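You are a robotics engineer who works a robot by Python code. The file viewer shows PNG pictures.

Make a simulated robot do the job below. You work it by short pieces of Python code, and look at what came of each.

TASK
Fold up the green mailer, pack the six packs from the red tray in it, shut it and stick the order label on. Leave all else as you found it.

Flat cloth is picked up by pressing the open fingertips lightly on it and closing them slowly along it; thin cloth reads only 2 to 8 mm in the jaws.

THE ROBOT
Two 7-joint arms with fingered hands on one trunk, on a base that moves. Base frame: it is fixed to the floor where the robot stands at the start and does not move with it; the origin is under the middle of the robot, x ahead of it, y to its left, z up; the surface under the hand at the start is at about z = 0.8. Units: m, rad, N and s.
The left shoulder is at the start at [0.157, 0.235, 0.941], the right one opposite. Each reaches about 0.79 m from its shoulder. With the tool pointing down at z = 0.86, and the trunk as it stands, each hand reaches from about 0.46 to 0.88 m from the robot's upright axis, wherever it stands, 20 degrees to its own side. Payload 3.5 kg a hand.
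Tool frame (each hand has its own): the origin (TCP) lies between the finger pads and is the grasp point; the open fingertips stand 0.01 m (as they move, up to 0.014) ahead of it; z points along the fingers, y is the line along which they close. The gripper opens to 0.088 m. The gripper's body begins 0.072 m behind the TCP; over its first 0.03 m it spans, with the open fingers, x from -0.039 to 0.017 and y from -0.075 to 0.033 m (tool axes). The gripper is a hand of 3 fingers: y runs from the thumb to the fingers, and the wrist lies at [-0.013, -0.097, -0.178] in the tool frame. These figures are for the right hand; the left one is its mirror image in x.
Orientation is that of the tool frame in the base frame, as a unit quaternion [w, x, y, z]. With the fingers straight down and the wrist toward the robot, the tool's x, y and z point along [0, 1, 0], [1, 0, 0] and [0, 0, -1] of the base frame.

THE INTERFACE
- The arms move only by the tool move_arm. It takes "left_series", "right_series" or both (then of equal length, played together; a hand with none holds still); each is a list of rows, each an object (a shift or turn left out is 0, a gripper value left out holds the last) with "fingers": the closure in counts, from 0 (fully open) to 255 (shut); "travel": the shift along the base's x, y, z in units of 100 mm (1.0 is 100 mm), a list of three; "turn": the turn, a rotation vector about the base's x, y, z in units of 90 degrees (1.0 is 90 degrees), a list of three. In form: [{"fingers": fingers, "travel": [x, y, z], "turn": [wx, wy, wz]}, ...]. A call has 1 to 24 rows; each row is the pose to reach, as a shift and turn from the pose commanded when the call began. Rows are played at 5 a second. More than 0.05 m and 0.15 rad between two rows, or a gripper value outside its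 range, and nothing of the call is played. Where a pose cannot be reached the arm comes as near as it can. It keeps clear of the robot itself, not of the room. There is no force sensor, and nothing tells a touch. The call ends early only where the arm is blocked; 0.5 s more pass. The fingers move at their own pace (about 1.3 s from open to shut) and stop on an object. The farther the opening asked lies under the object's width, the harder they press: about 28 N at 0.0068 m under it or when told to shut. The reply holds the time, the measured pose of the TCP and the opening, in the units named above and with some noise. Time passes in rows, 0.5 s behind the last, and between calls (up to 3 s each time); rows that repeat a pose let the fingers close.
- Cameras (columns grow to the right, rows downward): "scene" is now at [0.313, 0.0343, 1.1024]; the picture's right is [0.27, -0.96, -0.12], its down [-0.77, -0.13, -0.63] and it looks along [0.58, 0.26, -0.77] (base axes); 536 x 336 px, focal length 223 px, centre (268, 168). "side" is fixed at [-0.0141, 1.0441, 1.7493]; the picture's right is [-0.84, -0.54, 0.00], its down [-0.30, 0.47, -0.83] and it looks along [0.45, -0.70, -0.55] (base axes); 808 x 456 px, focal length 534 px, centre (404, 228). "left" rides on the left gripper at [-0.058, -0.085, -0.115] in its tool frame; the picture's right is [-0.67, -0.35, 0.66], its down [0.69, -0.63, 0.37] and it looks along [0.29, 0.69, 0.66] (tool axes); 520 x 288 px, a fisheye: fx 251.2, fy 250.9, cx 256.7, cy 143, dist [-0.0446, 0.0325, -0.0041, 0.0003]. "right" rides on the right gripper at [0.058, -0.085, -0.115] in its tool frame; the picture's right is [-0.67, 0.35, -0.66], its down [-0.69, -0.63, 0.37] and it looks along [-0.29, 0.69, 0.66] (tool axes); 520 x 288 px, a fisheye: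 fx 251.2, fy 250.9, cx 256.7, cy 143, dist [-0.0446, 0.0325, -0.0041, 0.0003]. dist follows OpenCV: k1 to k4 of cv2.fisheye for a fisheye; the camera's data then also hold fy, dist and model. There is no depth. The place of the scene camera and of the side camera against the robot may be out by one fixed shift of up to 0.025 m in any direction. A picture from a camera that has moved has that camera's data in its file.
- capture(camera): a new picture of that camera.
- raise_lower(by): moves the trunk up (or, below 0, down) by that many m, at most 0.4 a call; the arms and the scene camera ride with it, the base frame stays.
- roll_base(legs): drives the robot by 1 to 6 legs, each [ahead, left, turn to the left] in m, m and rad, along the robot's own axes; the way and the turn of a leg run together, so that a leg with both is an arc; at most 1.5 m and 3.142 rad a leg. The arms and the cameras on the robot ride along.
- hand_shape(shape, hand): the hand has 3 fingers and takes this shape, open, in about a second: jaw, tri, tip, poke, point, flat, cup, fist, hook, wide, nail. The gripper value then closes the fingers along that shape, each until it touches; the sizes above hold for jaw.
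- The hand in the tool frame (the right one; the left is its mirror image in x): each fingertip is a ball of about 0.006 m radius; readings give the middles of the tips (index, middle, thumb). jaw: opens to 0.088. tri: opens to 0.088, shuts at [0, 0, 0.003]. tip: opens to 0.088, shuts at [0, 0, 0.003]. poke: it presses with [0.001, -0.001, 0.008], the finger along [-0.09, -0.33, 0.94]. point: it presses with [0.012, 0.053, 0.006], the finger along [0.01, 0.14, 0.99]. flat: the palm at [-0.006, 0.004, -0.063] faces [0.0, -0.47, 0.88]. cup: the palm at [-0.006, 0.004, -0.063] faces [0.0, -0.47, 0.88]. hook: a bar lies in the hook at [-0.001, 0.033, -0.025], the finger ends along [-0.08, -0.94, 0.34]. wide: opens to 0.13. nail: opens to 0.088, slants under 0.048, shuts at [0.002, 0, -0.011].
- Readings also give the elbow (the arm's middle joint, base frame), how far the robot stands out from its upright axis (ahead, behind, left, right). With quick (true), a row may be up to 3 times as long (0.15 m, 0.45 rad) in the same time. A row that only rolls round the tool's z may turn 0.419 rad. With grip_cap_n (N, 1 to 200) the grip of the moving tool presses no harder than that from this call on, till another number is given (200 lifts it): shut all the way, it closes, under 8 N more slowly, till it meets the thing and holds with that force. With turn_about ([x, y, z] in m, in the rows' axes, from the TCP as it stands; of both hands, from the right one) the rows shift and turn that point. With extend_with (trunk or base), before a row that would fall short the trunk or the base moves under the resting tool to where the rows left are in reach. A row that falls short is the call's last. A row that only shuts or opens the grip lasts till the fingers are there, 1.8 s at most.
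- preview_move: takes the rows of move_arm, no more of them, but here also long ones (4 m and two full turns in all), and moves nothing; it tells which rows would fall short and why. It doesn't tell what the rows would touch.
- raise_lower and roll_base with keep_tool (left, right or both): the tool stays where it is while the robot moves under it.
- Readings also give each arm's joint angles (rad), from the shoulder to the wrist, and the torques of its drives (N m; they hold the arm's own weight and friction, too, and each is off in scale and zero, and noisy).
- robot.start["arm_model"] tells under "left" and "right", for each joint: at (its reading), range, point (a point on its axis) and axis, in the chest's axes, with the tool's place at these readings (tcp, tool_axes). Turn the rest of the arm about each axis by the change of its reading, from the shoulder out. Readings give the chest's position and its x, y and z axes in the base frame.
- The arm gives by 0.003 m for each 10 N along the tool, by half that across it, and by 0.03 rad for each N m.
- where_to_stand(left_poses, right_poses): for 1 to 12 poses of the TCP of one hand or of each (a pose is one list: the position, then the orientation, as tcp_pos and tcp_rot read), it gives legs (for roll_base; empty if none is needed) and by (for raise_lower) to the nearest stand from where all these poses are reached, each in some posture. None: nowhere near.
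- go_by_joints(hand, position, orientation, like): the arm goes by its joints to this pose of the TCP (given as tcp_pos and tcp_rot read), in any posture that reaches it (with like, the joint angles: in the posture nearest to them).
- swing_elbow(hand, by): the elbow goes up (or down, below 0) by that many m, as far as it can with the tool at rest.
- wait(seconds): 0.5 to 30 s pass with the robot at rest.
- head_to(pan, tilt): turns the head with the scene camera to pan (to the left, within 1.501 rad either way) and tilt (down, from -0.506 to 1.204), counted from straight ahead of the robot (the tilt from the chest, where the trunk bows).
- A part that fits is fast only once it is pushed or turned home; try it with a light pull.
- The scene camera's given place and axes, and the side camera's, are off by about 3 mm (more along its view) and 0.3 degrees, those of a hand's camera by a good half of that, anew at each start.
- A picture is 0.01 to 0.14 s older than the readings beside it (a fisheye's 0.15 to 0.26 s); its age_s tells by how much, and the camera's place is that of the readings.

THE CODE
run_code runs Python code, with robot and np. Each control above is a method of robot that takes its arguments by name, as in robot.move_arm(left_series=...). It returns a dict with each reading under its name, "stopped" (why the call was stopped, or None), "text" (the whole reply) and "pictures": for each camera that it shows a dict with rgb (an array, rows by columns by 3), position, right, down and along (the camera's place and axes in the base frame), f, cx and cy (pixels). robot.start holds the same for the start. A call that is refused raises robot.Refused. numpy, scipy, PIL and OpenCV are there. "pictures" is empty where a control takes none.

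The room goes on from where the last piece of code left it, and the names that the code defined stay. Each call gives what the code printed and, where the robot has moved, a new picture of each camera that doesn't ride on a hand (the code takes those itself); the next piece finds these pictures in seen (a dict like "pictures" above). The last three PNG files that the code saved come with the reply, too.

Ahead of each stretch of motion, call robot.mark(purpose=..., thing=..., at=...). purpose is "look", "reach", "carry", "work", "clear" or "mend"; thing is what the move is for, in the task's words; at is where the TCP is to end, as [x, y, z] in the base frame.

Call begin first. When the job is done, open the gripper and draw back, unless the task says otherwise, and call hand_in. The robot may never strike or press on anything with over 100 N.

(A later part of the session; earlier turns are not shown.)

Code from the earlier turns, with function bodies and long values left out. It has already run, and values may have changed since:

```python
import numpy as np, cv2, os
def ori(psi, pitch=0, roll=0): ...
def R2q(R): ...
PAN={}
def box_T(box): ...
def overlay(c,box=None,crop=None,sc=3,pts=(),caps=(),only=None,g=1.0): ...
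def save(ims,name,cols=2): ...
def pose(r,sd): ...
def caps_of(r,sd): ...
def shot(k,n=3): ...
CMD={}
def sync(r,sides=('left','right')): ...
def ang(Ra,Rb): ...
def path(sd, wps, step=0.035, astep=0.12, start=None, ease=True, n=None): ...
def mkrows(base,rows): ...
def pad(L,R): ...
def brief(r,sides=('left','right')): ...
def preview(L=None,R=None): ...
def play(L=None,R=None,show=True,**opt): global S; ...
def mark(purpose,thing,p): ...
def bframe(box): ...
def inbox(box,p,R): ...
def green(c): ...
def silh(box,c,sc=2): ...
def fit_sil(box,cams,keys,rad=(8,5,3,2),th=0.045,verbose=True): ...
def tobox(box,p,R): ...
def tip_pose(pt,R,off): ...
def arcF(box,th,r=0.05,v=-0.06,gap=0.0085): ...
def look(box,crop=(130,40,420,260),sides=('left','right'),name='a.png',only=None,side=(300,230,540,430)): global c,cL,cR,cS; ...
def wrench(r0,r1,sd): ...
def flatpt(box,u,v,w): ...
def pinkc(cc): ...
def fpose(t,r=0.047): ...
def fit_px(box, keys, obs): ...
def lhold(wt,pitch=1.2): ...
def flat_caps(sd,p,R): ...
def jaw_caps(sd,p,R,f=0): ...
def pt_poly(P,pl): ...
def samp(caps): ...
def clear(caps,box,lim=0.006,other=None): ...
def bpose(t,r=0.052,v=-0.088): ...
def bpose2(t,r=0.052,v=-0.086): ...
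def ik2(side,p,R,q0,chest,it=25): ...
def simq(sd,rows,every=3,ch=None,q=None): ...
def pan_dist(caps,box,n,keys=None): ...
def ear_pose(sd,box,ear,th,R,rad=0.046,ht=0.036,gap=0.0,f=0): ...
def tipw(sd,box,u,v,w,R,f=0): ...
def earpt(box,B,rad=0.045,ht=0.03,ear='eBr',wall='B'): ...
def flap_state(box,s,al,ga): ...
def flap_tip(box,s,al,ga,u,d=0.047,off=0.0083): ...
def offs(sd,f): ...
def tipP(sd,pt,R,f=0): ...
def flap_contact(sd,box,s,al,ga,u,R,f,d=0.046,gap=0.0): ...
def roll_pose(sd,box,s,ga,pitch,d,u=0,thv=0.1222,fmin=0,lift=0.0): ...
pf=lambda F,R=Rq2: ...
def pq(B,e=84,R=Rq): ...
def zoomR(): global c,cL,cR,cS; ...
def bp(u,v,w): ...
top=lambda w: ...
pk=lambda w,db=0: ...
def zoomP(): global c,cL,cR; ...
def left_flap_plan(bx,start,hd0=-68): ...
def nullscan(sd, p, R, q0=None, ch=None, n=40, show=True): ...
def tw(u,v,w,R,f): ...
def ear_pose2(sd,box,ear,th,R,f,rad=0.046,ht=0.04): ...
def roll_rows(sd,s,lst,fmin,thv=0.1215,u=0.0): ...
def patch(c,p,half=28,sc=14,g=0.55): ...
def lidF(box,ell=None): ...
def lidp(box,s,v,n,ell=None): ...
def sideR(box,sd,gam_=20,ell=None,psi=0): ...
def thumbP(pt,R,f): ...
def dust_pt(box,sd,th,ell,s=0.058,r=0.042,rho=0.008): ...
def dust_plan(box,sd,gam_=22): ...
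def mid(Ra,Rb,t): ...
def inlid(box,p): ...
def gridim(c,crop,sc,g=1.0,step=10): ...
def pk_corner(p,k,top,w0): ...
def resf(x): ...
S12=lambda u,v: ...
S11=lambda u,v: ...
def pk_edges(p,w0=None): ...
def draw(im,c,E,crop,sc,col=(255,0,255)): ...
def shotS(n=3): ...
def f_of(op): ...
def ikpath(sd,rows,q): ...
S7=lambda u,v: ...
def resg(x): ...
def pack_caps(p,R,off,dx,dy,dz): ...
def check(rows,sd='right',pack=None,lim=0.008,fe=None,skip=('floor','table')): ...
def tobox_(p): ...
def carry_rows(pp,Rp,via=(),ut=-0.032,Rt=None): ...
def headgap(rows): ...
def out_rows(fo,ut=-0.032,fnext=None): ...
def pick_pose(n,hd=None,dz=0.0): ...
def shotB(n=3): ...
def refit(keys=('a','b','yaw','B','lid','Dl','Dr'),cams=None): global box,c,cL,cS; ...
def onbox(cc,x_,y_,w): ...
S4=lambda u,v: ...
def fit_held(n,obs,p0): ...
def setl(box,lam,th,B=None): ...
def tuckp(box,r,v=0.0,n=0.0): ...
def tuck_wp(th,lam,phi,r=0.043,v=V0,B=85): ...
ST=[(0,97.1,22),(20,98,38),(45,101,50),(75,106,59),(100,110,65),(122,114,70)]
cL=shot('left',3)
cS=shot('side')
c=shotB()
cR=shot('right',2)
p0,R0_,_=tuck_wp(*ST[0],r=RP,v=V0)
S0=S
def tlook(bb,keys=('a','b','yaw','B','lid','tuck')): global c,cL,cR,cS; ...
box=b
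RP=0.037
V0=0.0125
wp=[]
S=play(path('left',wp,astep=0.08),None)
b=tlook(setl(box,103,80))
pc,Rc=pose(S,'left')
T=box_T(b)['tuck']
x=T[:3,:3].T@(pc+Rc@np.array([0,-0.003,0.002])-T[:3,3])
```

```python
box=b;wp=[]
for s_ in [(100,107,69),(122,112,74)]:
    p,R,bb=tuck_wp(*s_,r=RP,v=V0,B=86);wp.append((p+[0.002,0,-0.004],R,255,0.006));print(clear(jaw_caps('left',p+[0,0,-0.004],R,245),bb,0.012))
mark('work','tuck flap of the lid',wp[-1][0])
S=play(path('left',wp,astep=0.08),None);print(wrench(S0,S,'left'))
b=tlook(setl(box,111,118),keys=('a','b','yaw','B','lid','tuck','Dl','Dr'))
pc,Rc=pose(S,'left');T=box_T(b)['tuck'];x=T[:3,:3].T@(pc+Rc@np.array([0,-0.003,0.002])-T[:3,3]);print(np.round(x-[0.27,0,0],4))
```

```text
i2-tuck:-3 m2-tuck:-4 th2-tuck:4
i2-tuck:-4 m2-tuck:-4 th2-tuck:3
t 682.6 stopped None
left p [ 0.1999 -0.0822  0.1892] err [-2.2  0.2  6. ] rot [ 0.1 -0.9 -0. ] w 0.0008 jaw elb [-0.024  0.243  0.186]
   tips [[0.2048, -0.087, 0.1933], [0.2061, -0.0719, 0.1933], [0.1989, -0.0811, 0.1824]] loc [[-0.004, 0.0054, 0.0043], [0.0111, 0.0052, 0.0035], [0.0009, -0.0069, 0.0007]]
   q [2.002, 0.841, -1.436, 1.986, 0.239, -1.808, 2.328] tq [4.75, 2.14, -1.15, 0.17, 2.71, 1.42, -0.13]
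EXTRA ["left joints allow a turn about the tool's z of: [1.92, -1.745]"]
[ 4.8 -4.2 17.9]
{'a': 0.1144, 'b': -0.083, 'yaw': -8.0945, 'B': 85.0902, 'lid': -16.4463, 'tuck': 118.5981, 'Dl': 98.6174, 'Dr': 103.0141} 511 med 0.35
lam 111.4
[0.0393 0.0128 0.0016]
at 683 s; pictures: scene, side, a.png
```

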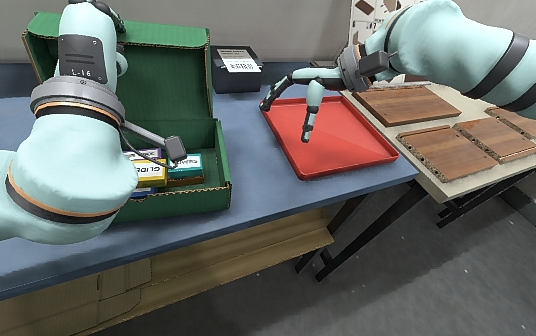

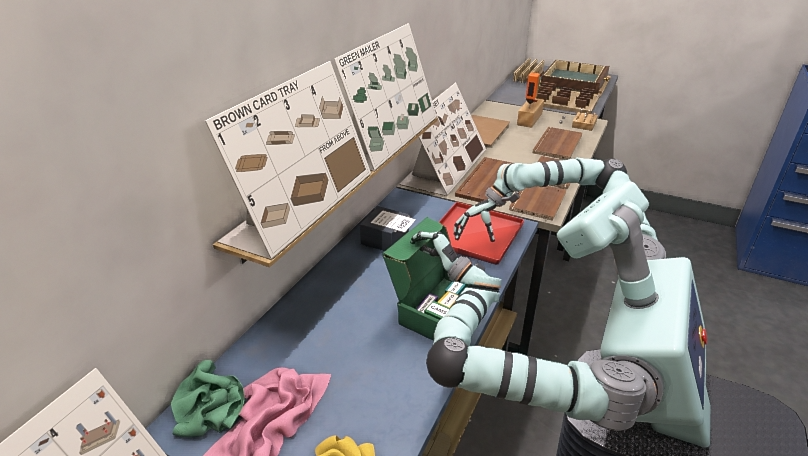

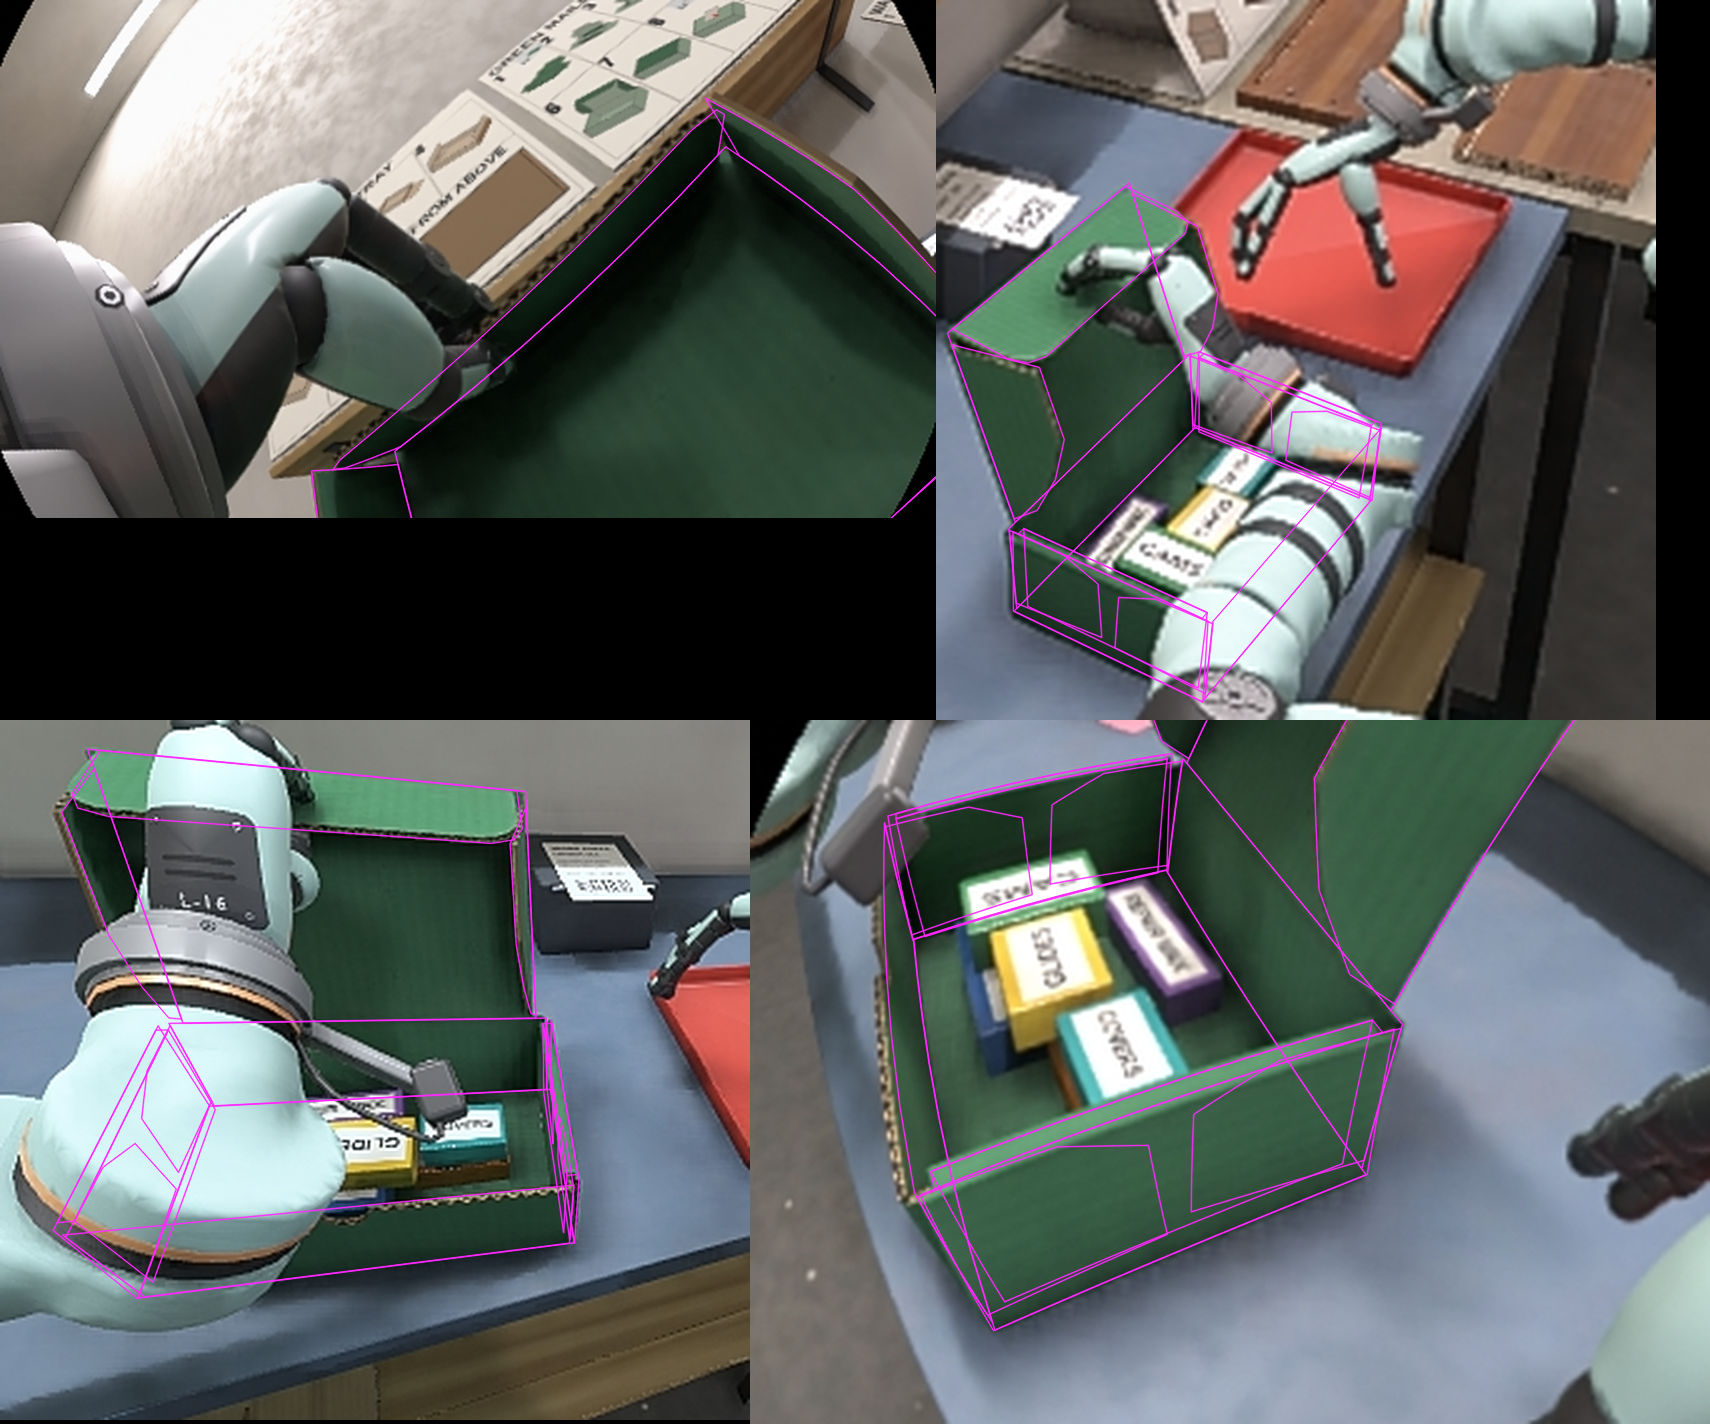

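```python
box=b;Y=box['yaw'];wp=[]
for s_,dz in [((100,107,66),-0.002),((80,102,56),-0.001),((66,100,46),0)]:
    p,R,bb=tuck_wp(*s_,r=0.038,v=V0,B=86);wp.append((p+[0,0,dz],R,255,0.012))
A=path('left',wp,astep=0.11)
def lid_tip(bb,d,v,gap=0.0): return lidp(bb,0.1355-d,v,-(0.0075+gap))
bb=setl(box,100,62,86)
R1=ori(Y,28);R2=ori(Y,6)
pA=wp[-1][0]
Bq=path('left',[(pA+[0.001,0,0.001],ori(Y,42),150),(tipP('left',lid_tip(bb,-0.022,V0,0.008),R1,30),R1,30),(tipP('left',lid_tip(bb,0.008,V0,0.005),R2,0),R2,0,0.02)],start=A[-1])
print(len(A),len(Bq),[int(r_[2]) for r_ in Bq])
for th in (55,66):
    print(th)
    for i,(p,R,f) in enumerate(Bq): 
        s_=clear(jaw_caps('left',p,R,f),setl(box,100,th,86),0.006)
        if s_: print(' ',i,s_)
```

```text
7 10 [239, 203, 161, 120, 78, 36, 21, 12, 3, 0]
55
  0 i2-tuck:-5 m2-tuck:-5
  1 i2-tuck:1 m2-tuck:1
  8 i2-lid:4 i2-tuck:4 m2-lid:5 m2-tuck:5
  9 i2-lid:1 i2-tuck:2 m2-lid:2 m2-tuck:3
66
  0 i2-tuck:2 m2-tuck:2 th2-tuck:1
  8 i2-lid:4 i2-tuck:5 m2-lid:5 m2-tuck:5
  9 i2-lid:1 i2-tuck:2 m2-lid:2 m2-tuck:3
at 683 s; pictures: none, as the robot has not moved
```

```python
mark('work','tuck flap of the lid, eased back',A[-1][0])
S=play(A,None,show=False)
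mark('reach','lid of the mailer',Bq[-1][0])
S=play(Bq[:8],None)
b=tlook(setl(box,100,62),keys=('a','b','yaw','B','lid','tuck','Dl','Dr'))
```

```text
t 686.6 stopped None
left p [ 0.1841 -0.082   0.1915] err [-0.8  0.6  0.6] rot [ 0.1  0.3 -0.1] w 0.0725 jaw elb [-0.04   0.218  0.271]
   tips [[0.2218, -0.0927, 0.1966], [0.223, -0.0785, 0.1979], [0.145, -0.0762, 0.1779]] loc [[-0.0052, 0.0389, 0.0049], [0.009, 0.0384, 0.0034], [0.0002, -0.0417, 0.0032]]
   q [2.278, 0.819, -1.197, 1.609, 1.641, -1.738, 1.714] tq [14.32, 2.71, 5.33, -1.57, -0.38, 0.0, 0.04]
EXTRA ["left joints allow a turn about the tool's z of: [2.094, -1.396]"]
{'a': 0.1142, 'b': -0.082, 'yaw': -7.8822, 'B': 85.8302, 'lid': -1.6819, 'tuck': 62.0438, 'Dl': 100.1255, 'Dr': 101.3361} 604 med 0.35
lam 95.9
at 687 s; pictures: scene, side, a.png
```

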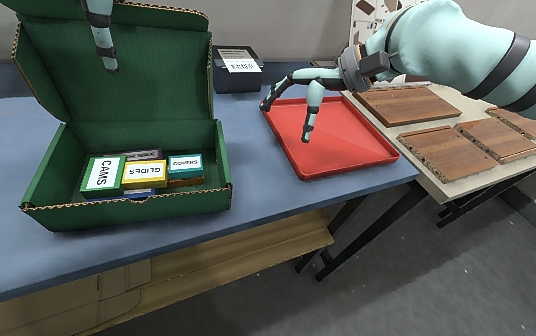

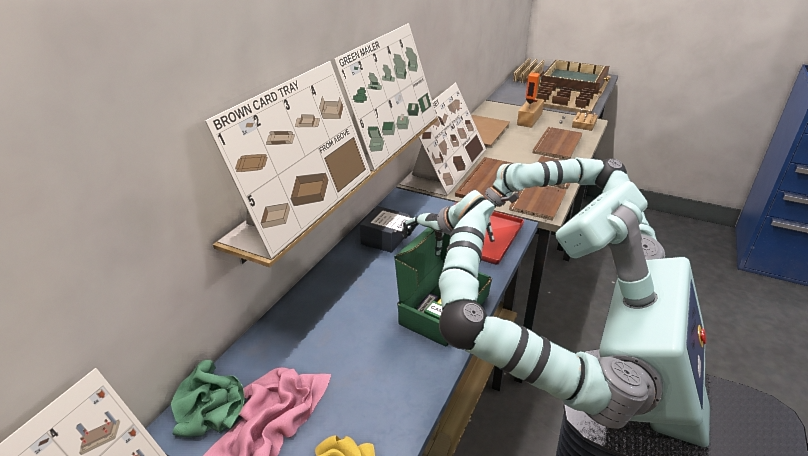

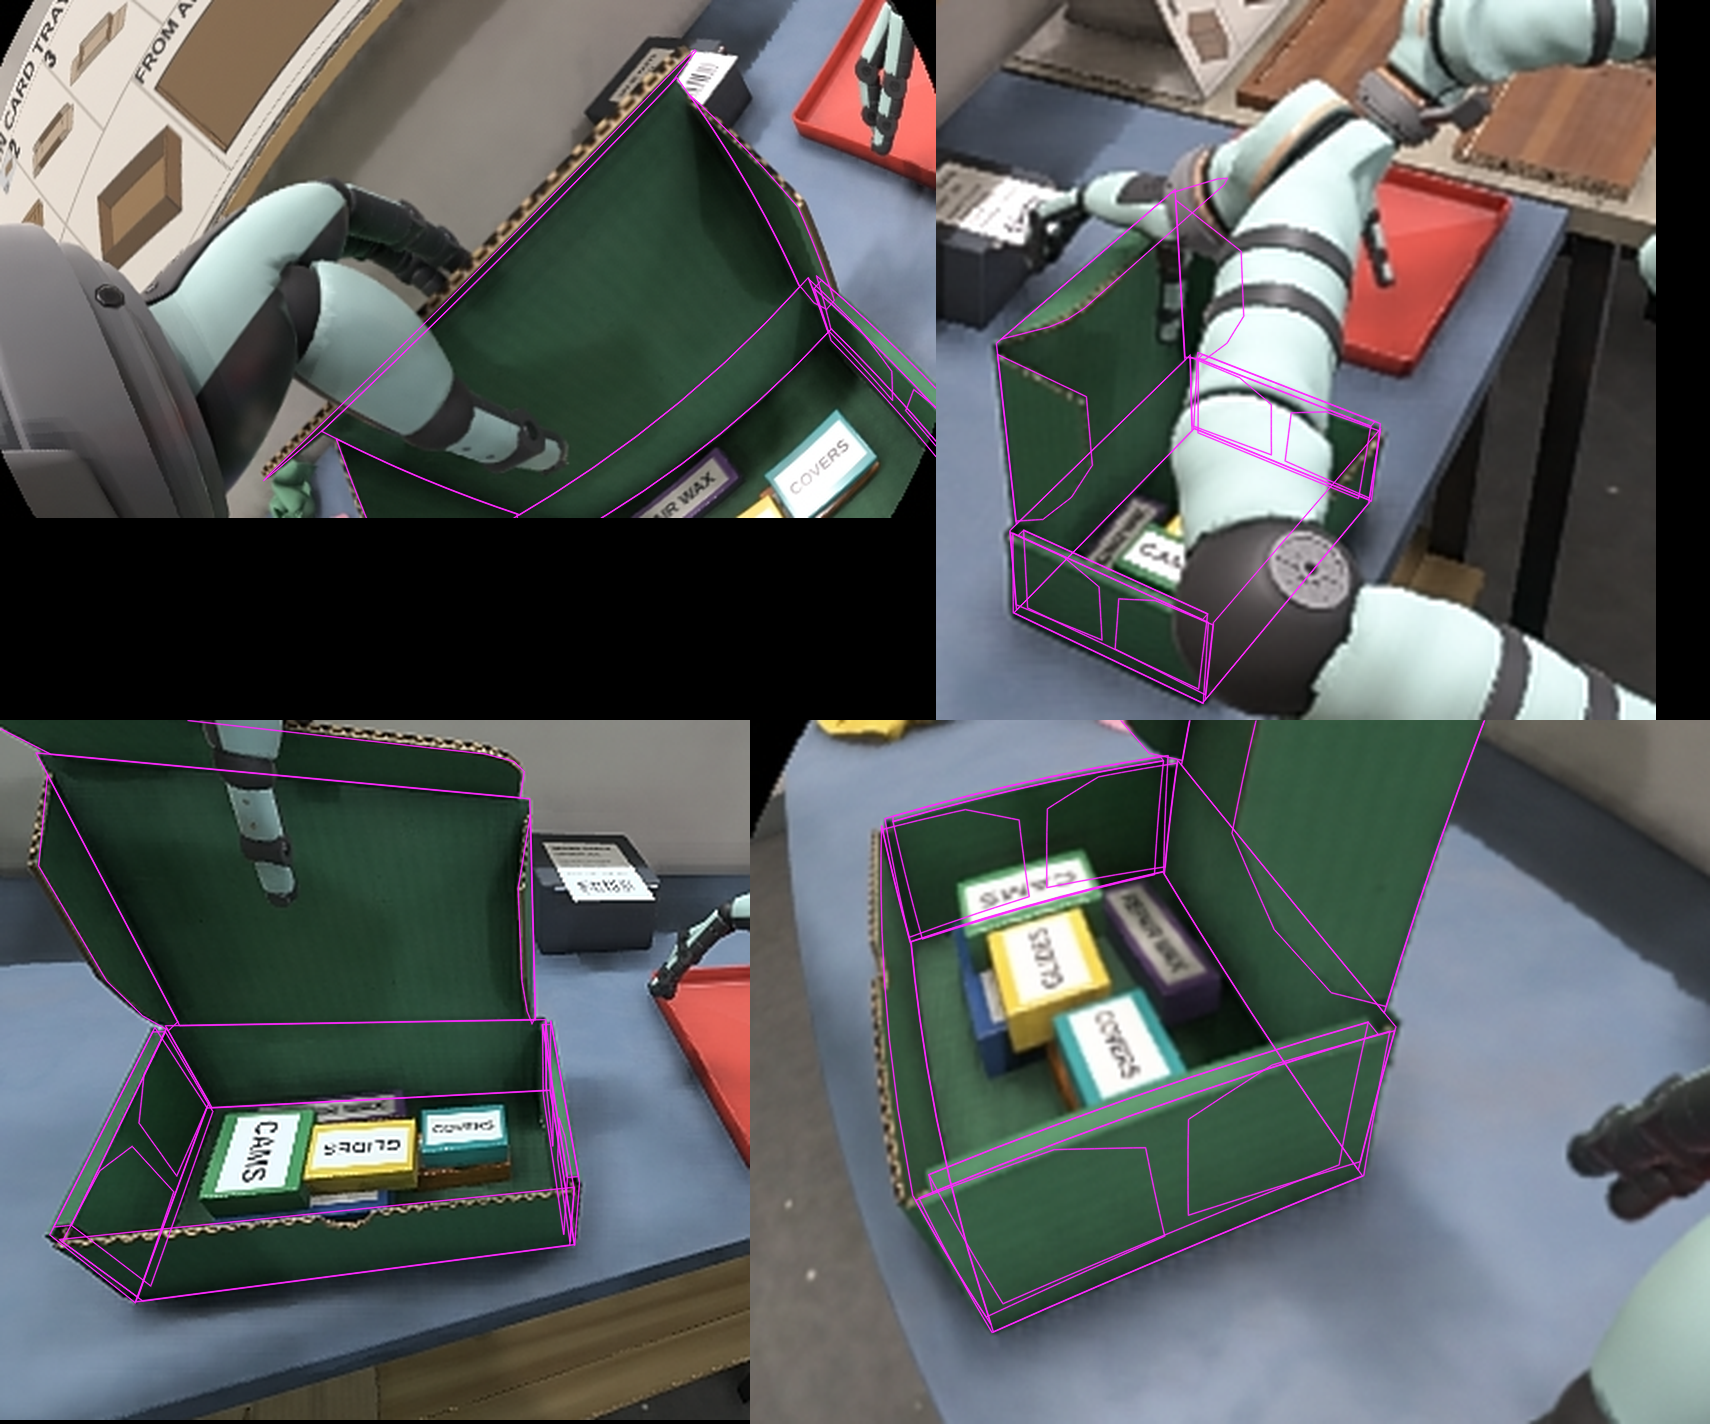

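```python
box=b;Y=box['yaw'];wp=[]
CS=[(96,0.008,8,86,0.002),(85,0.011,4,88,0),(72,0.017,2,89,0),(60,0.023,0,89,0)]
for lam,d,phi,B_,g in CS:
    bb=setl(box,lam,62,B_);R=ori(Y,phi);p=tipP('left',lid_tip(bb,d,V0,g),R,0);wp.append((p,R,0,0.014))
    print(lam,np.round(p,3),clear(jaw_caps('left',p,R,0),bb,0.006))
mark('work','lid of the mailer',wp[-1][0])
S0=S;S=play(path('left',wp),None)
b=tlook(setl(box,60,62,89),keys=('a','b','yaw','B','lid','tuck'))
```

```text
96 [ 0.163 -0.078  0.188] i2-lid:-1 i2-tuck:-1 m2-lid:-0 m2-tuck:0
85 [ 0.134 -0.074  0.19 ] i2-lid:-1 i2-tuck:-0 m2-lid:-1 m2-tuck:1
72 [ 0.107 -0.07   0.182] i2-lid:-0 i2-tuck:4 m2-lid:-1 m2-tuck:5
60 [ 0.087 -0.068  0.17 ] i2-lid:-0 m2-lid:-1
t 689.1 stopped None
left p [ 0.0884 -0.0675  0.172 ] err [1.2 0.1 1.9] rot [ 0.2 -0.   0.1] w 0.0831 jaw elb [-0.058  0.236  0.297]
   tips [[0.138, -0.0794, 0.1698], [0.1403, -0.064, 0.169], [0.0383, -0.0616, 0.171]] loc [[-0.0051, 0.0507, 0.0022], [0.0104, 0.0509, 0.003], [-0.0009, -0.0505, 0.001]]
   q [2.382, 0.913, -1.257, 1.819, 2.059, -1.894, 1.922] tq [12.17, 1.47, 4.22, -1.19, 0.28, 0.11, 0.05]
EXTRA ["left joints allow a turn about the tool's z of: [1.92, -1.222]"]
{'a': 0.1143, 'b': -0.0814, 'yaw': -7.6061, 'B': 92.1881, 'lid': 24.4287, 'tuck': 61.5454} 616 med 0.47
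lam 63.4
at 689 s; pictures: scene, side, a.png
```

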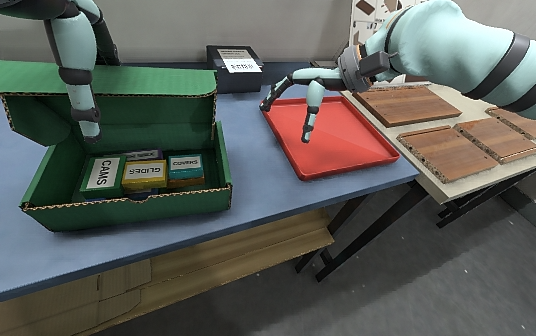

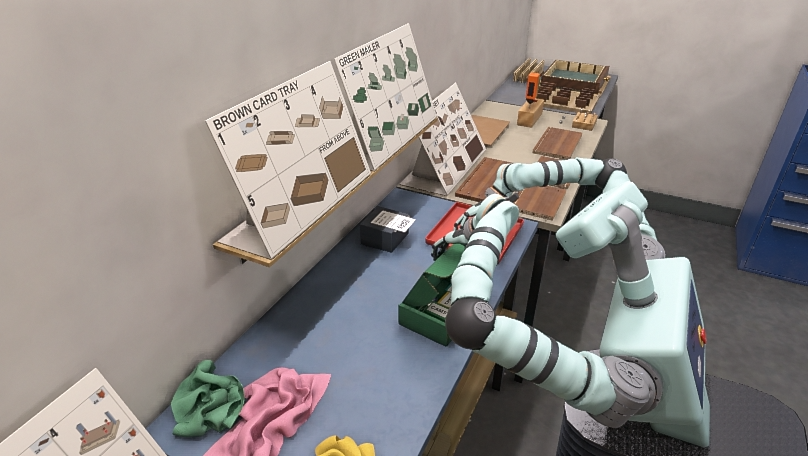

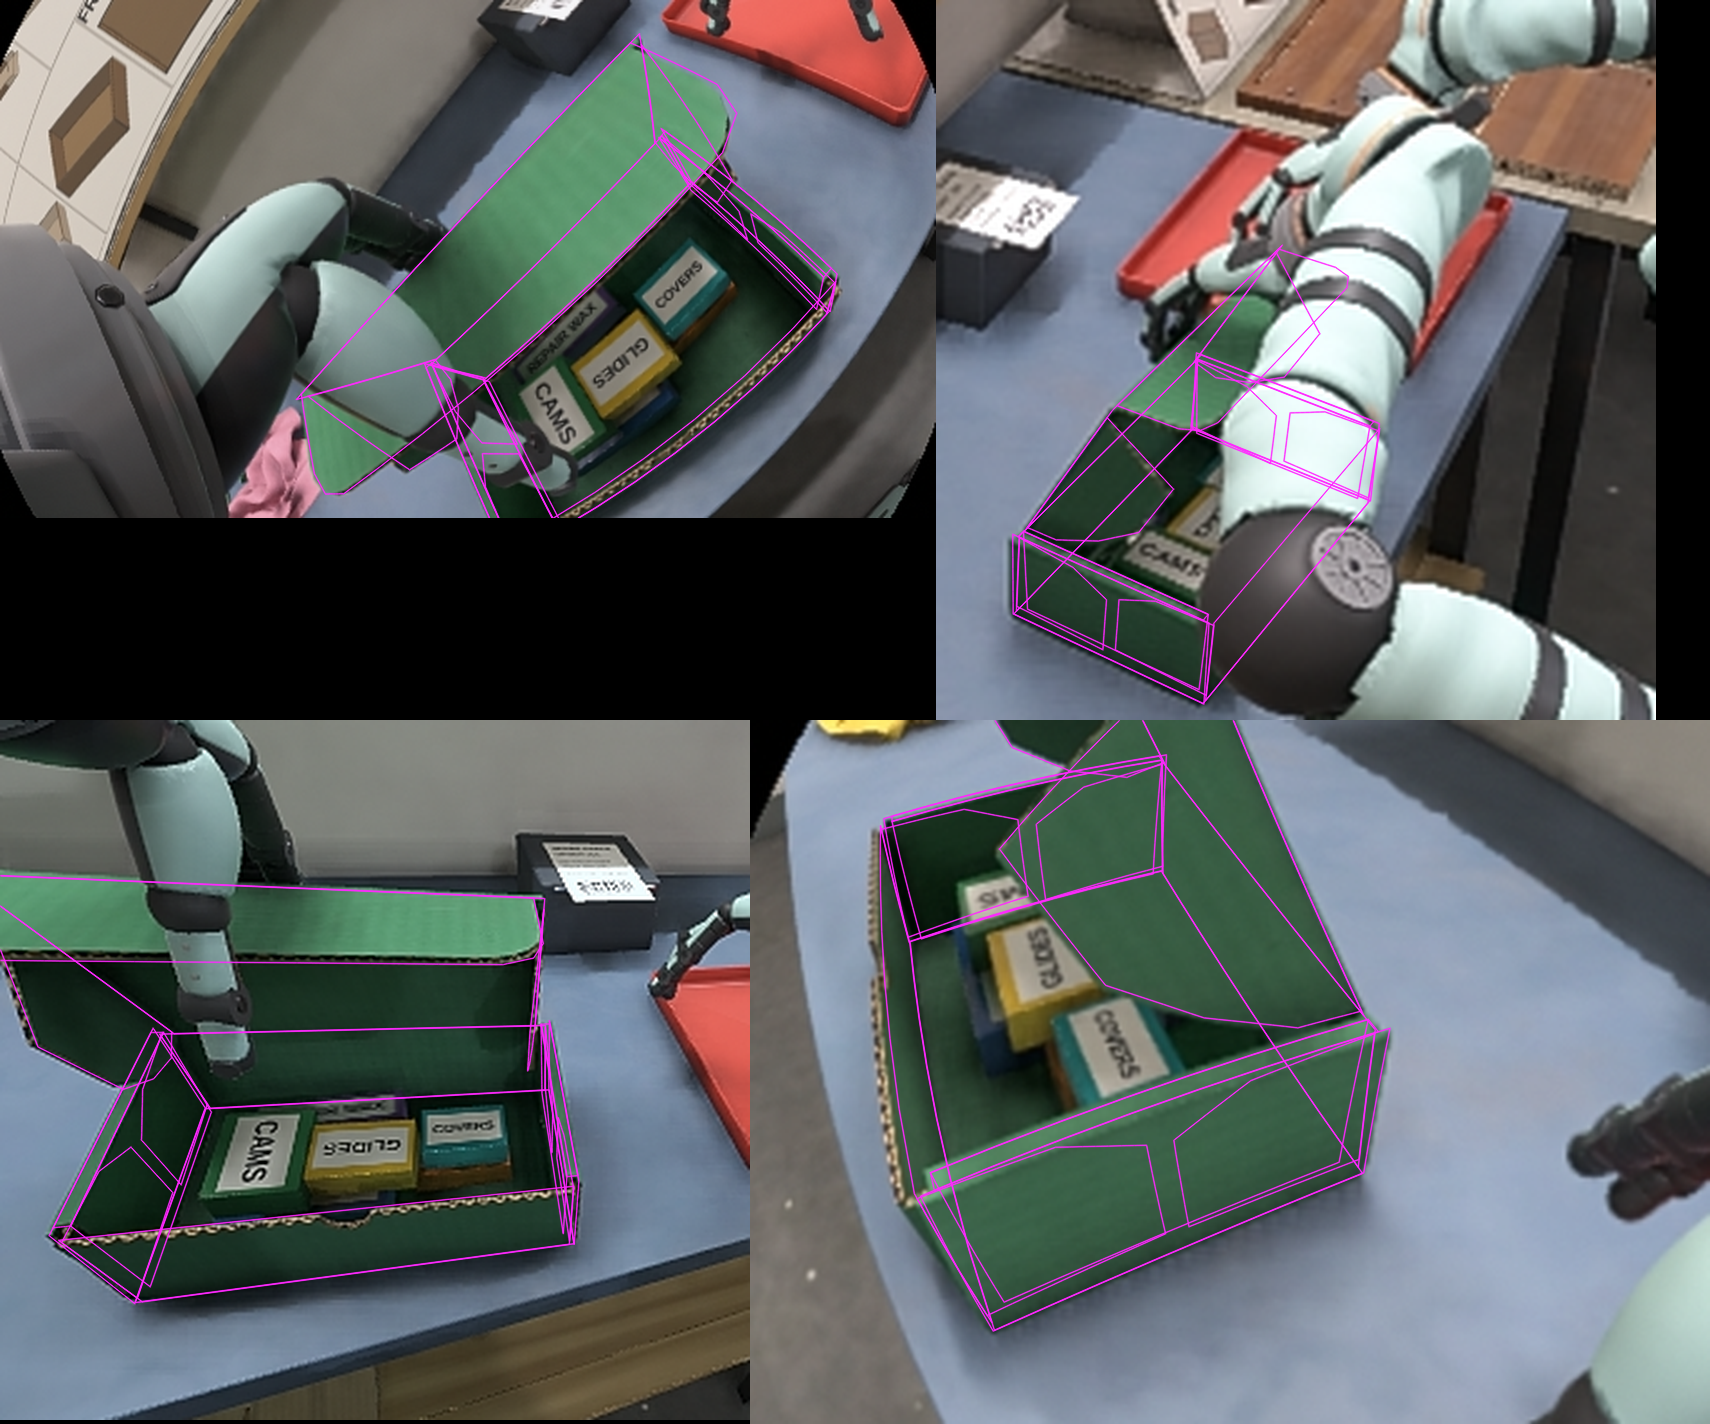

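```python
box=b;Y=box['yaw'];wp=[]
CS=[(50,0.028,-1,90,0),(37,0.036,-3,90,0)]
for lam,d,phi,B_,g in CS:
    bb=setl(box,lam,62,B_);R=ori(Y,phi);p=tipP('left',lid_tip(bb,d,V0,g),R,0);wp.append((p,R,0,0.012))
    print(lam,np.round(p,3),clear(jaw_caps('left',p,R,0),bb,0.01))
Rb_=ori(Y+50,0,30);pb=tipP('right',bp(0.0845,-0.058,0.038),Rb_,0)
RR=path('right',[(pb+[0.016,-0.06,0.025],mid(CMD['right'][1],Rb_,0.7),0,0.02),(pb+[0.008,-0.012,0.003],Rb_,0,0.015),(pb,Rb_,0,0.008)])
LL=path('left',wp,n=len(RR));print(len(RR),len(LL))
for i,(l_,r_) in enumerate(zip(LL,RR)):
    s_=clear(jaw_caps('right',*r_),setl(box,63-26*(i+1)/len(RR),62,88),0.007,jaw_caps('left',*l_))
    if s_: print(i,s_)
r=preview(LL,RR)
```

```text
50 [ 0.073 -0.065  0.157] i2-lid:-0 m2-lid:-1
37 [ 0.061 -0.064  0.137] i2-lid:-0 m2-lid:-1
11 11
9 i2-B:3
10 i2-B:1
PREVIEW 11 every row is in reach
left fingertips at the last pose, as now bent (base frame): [[0.476, 0.108, 0.933], [0.477, 0.123, 0.931], [0.376, 0.114, 0.939]]
right fingertips at the last pose, as now bent (base frame): [[0.56, 0.045, 0.842], [0.569, 0.038, 0.834], [0.499, -0.032, 0.84]]
at 689 s; pictures: scene, side
```

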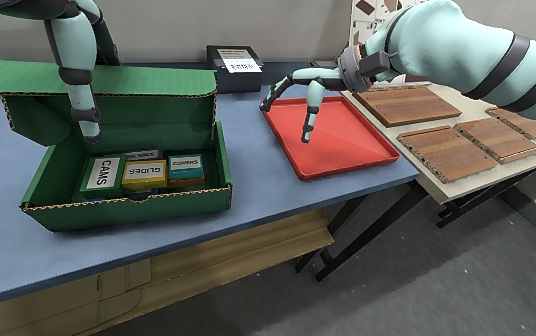

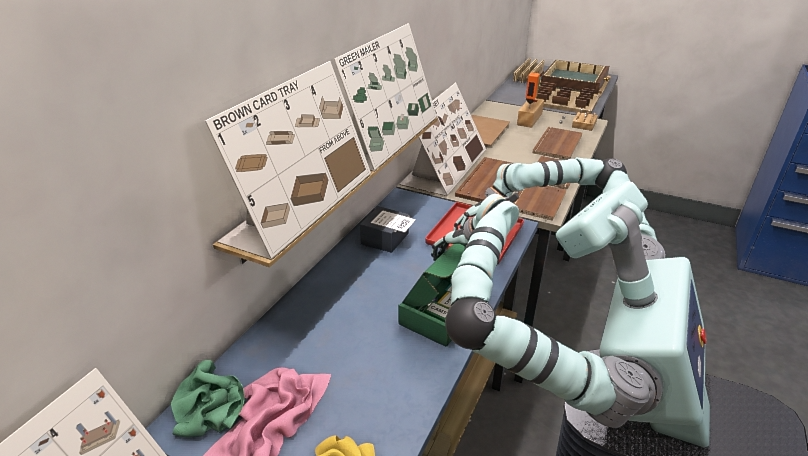

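```python
mark('work','lid of the mailer',LL[-1][0])
S=play(LL,RR)
def tlook(bb,keys=('a','b','yaw','B','lid','tuck'),only=('lid','tuck','F','floor','Dr','Dl')):
    global c,cS,cL,cR
    cL=shot('left',3);cS=shot('side');c=shotB();cR=shot('right',2)
    bb=fit_sil(bb,[c,cS,cL,cR],list(keys),rad=(6,4,3,2));print('lam',round(180-bb['B']-bb['lid'],1))
    save([overlay(cL,bb,None,1.8,only=only),overlay(cS,bb,(380,220,540,360),5,only=only),overlay(c,bb,(0,50,300,260),3,only=only),overlay(cR,bb,None,1.8,only=only)],'a.png');return bb
b=tlook(setl(box,39,62,91))
```

```text
t 691.9 stopped None
left p [ 0.0607 -0.0634  0.1403] err [-0.6  0.4  2.9] rot [-0.3 -1.2 -0.1] w 0.0796 jaw elb [-0.059  0.247  0.292]
   tips [[0.1074, -0.075, 0.1354], [0.1114, -0.0613, 0.1345], [0.0105, -0.0575, 0.1409]] loc [[-0.0052, 0.0479, 0.0034], [0.0089, 0.0501, 0.0042], [-0.0009, -0.0505, 0.001]]
   q [2.374, 0.946, -1.283, 1.951, 2.066, -1.871, 2.018] tq [8.94, 0.52, 2.45, -1.13, 1.05, 0.54, 0.07]
right p [ 0.1558 -0.1823  0.042 ] err [2.3 0.9 0.7] rot [-0.1  0.1 -0. ] w 0.0877 jaw elb [-0.083 -0.498  0.205]
   tips [[0.1879, -0.1453, 0.0429], [0.1955, -0.1538, 0.0339], [0.1188, -0.2161, 0.0417]] loc [[0.0054, 0.0487, 0.002], [-0.009, 0.0486, 0.0041], [-0.0002, -0.0501, 0.0003]]
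   q [1.983, 1.225, -1.438, 1.56, 2.56, -1.004, 0.26] tq [12.98, 4.11, 5.61, -0.99, 0.18, 0.32, 0.05]
EXTRA ["left joints allow a turn about the tool's z of: [1.92, -1.222]", "right joints allow a turn about the tool's z of: [2.094, -1.047]"]
{'a': 0.1255, 'b': -0.0874, 'yaw': -12.3389, 'B': 100.5022, 'lid': 205.9052, 'tuck': 166.7499} 194 med 0.29
lam -126.4
at 696 s; pictures: scene, side, a.png
```

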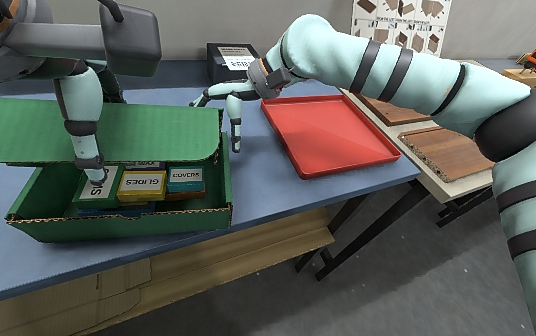

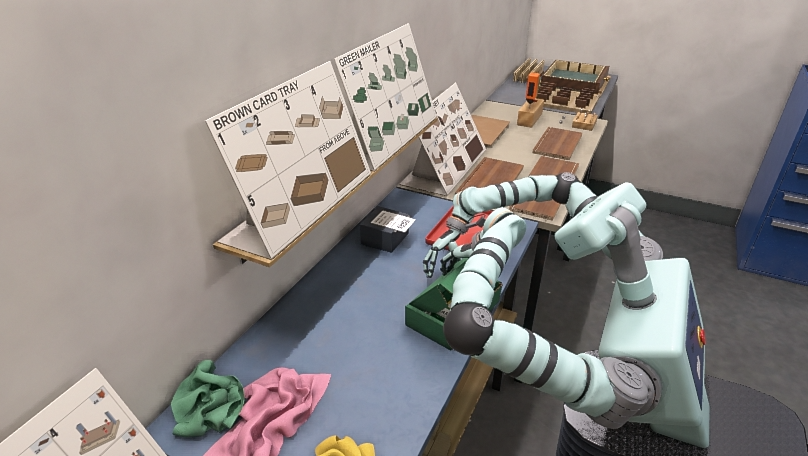

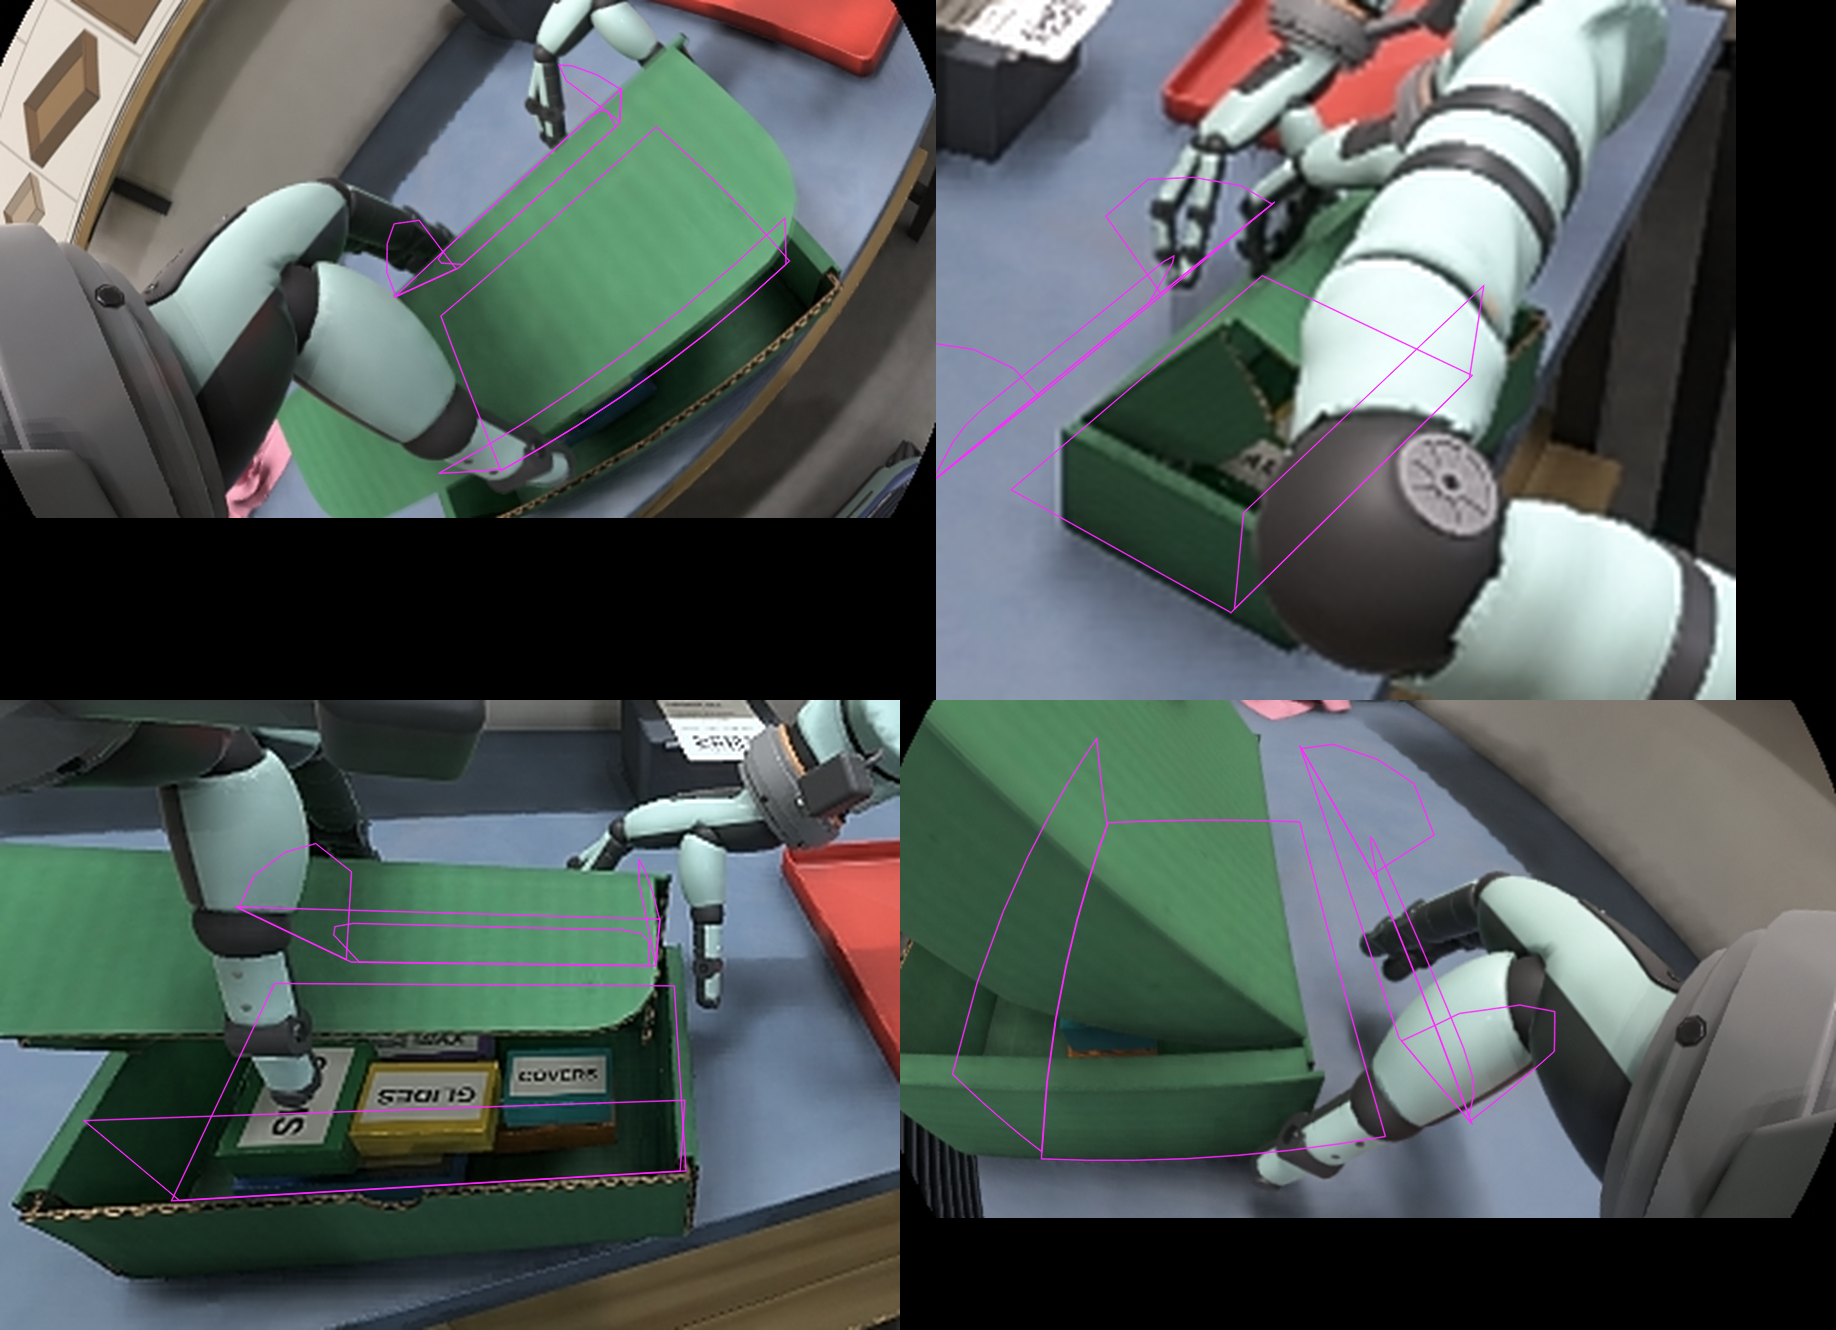

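```python
b0=fit_px(setl(dict(box,a=0.09,b=-0.078,yaw=-11),48,62,91),['a','b','yaw','lid','tuck'],[(c,'F',(-0.135,0.11),None,22/3,50+515/3),(c,'F',(-0.135,-0.11),None,694/3,50+470/3),(c,'lid',(0.27,-0.103),None,668/3,50+177/3),(cL,'lid',(0.27,-0.103),None,682/1.8,37/1.8),(cL,'F',(-0.135,-0.11),None,838/1.8,280/1.8),(c,'tuck',(0.3275,0.08),(0.3275,-0.08),400/3,50+335/3)])
b=tlook(b0);b=tlook(b)
```

```text
{'a': 0.0891, 'b': -0.0776, 'yaw': -11.6839, 'lid': 37.7664, 'tuck': 71.3906} res [-0.2  0.5 -2.2  0.3 -0.1 -0.2  1.1 -1.  -0.9 -0.6 -0. ]
{'a': 0.0899, 'b': -0.0793, 'yaw': -12.3029, 'B': 91.6167, 'lid': 36.9292, 'tuck': 70.1314} 543 med 0.42
lam 51.5
{'a': 0.0899, 'b': -0.0793, 'yaw': -12.2821, 'B': 91.6649, 'lid': 37.0276, 'tuck': 70.2626} 545 med 0.4
lam 51.3
at 708 s; pictures: a.png
```

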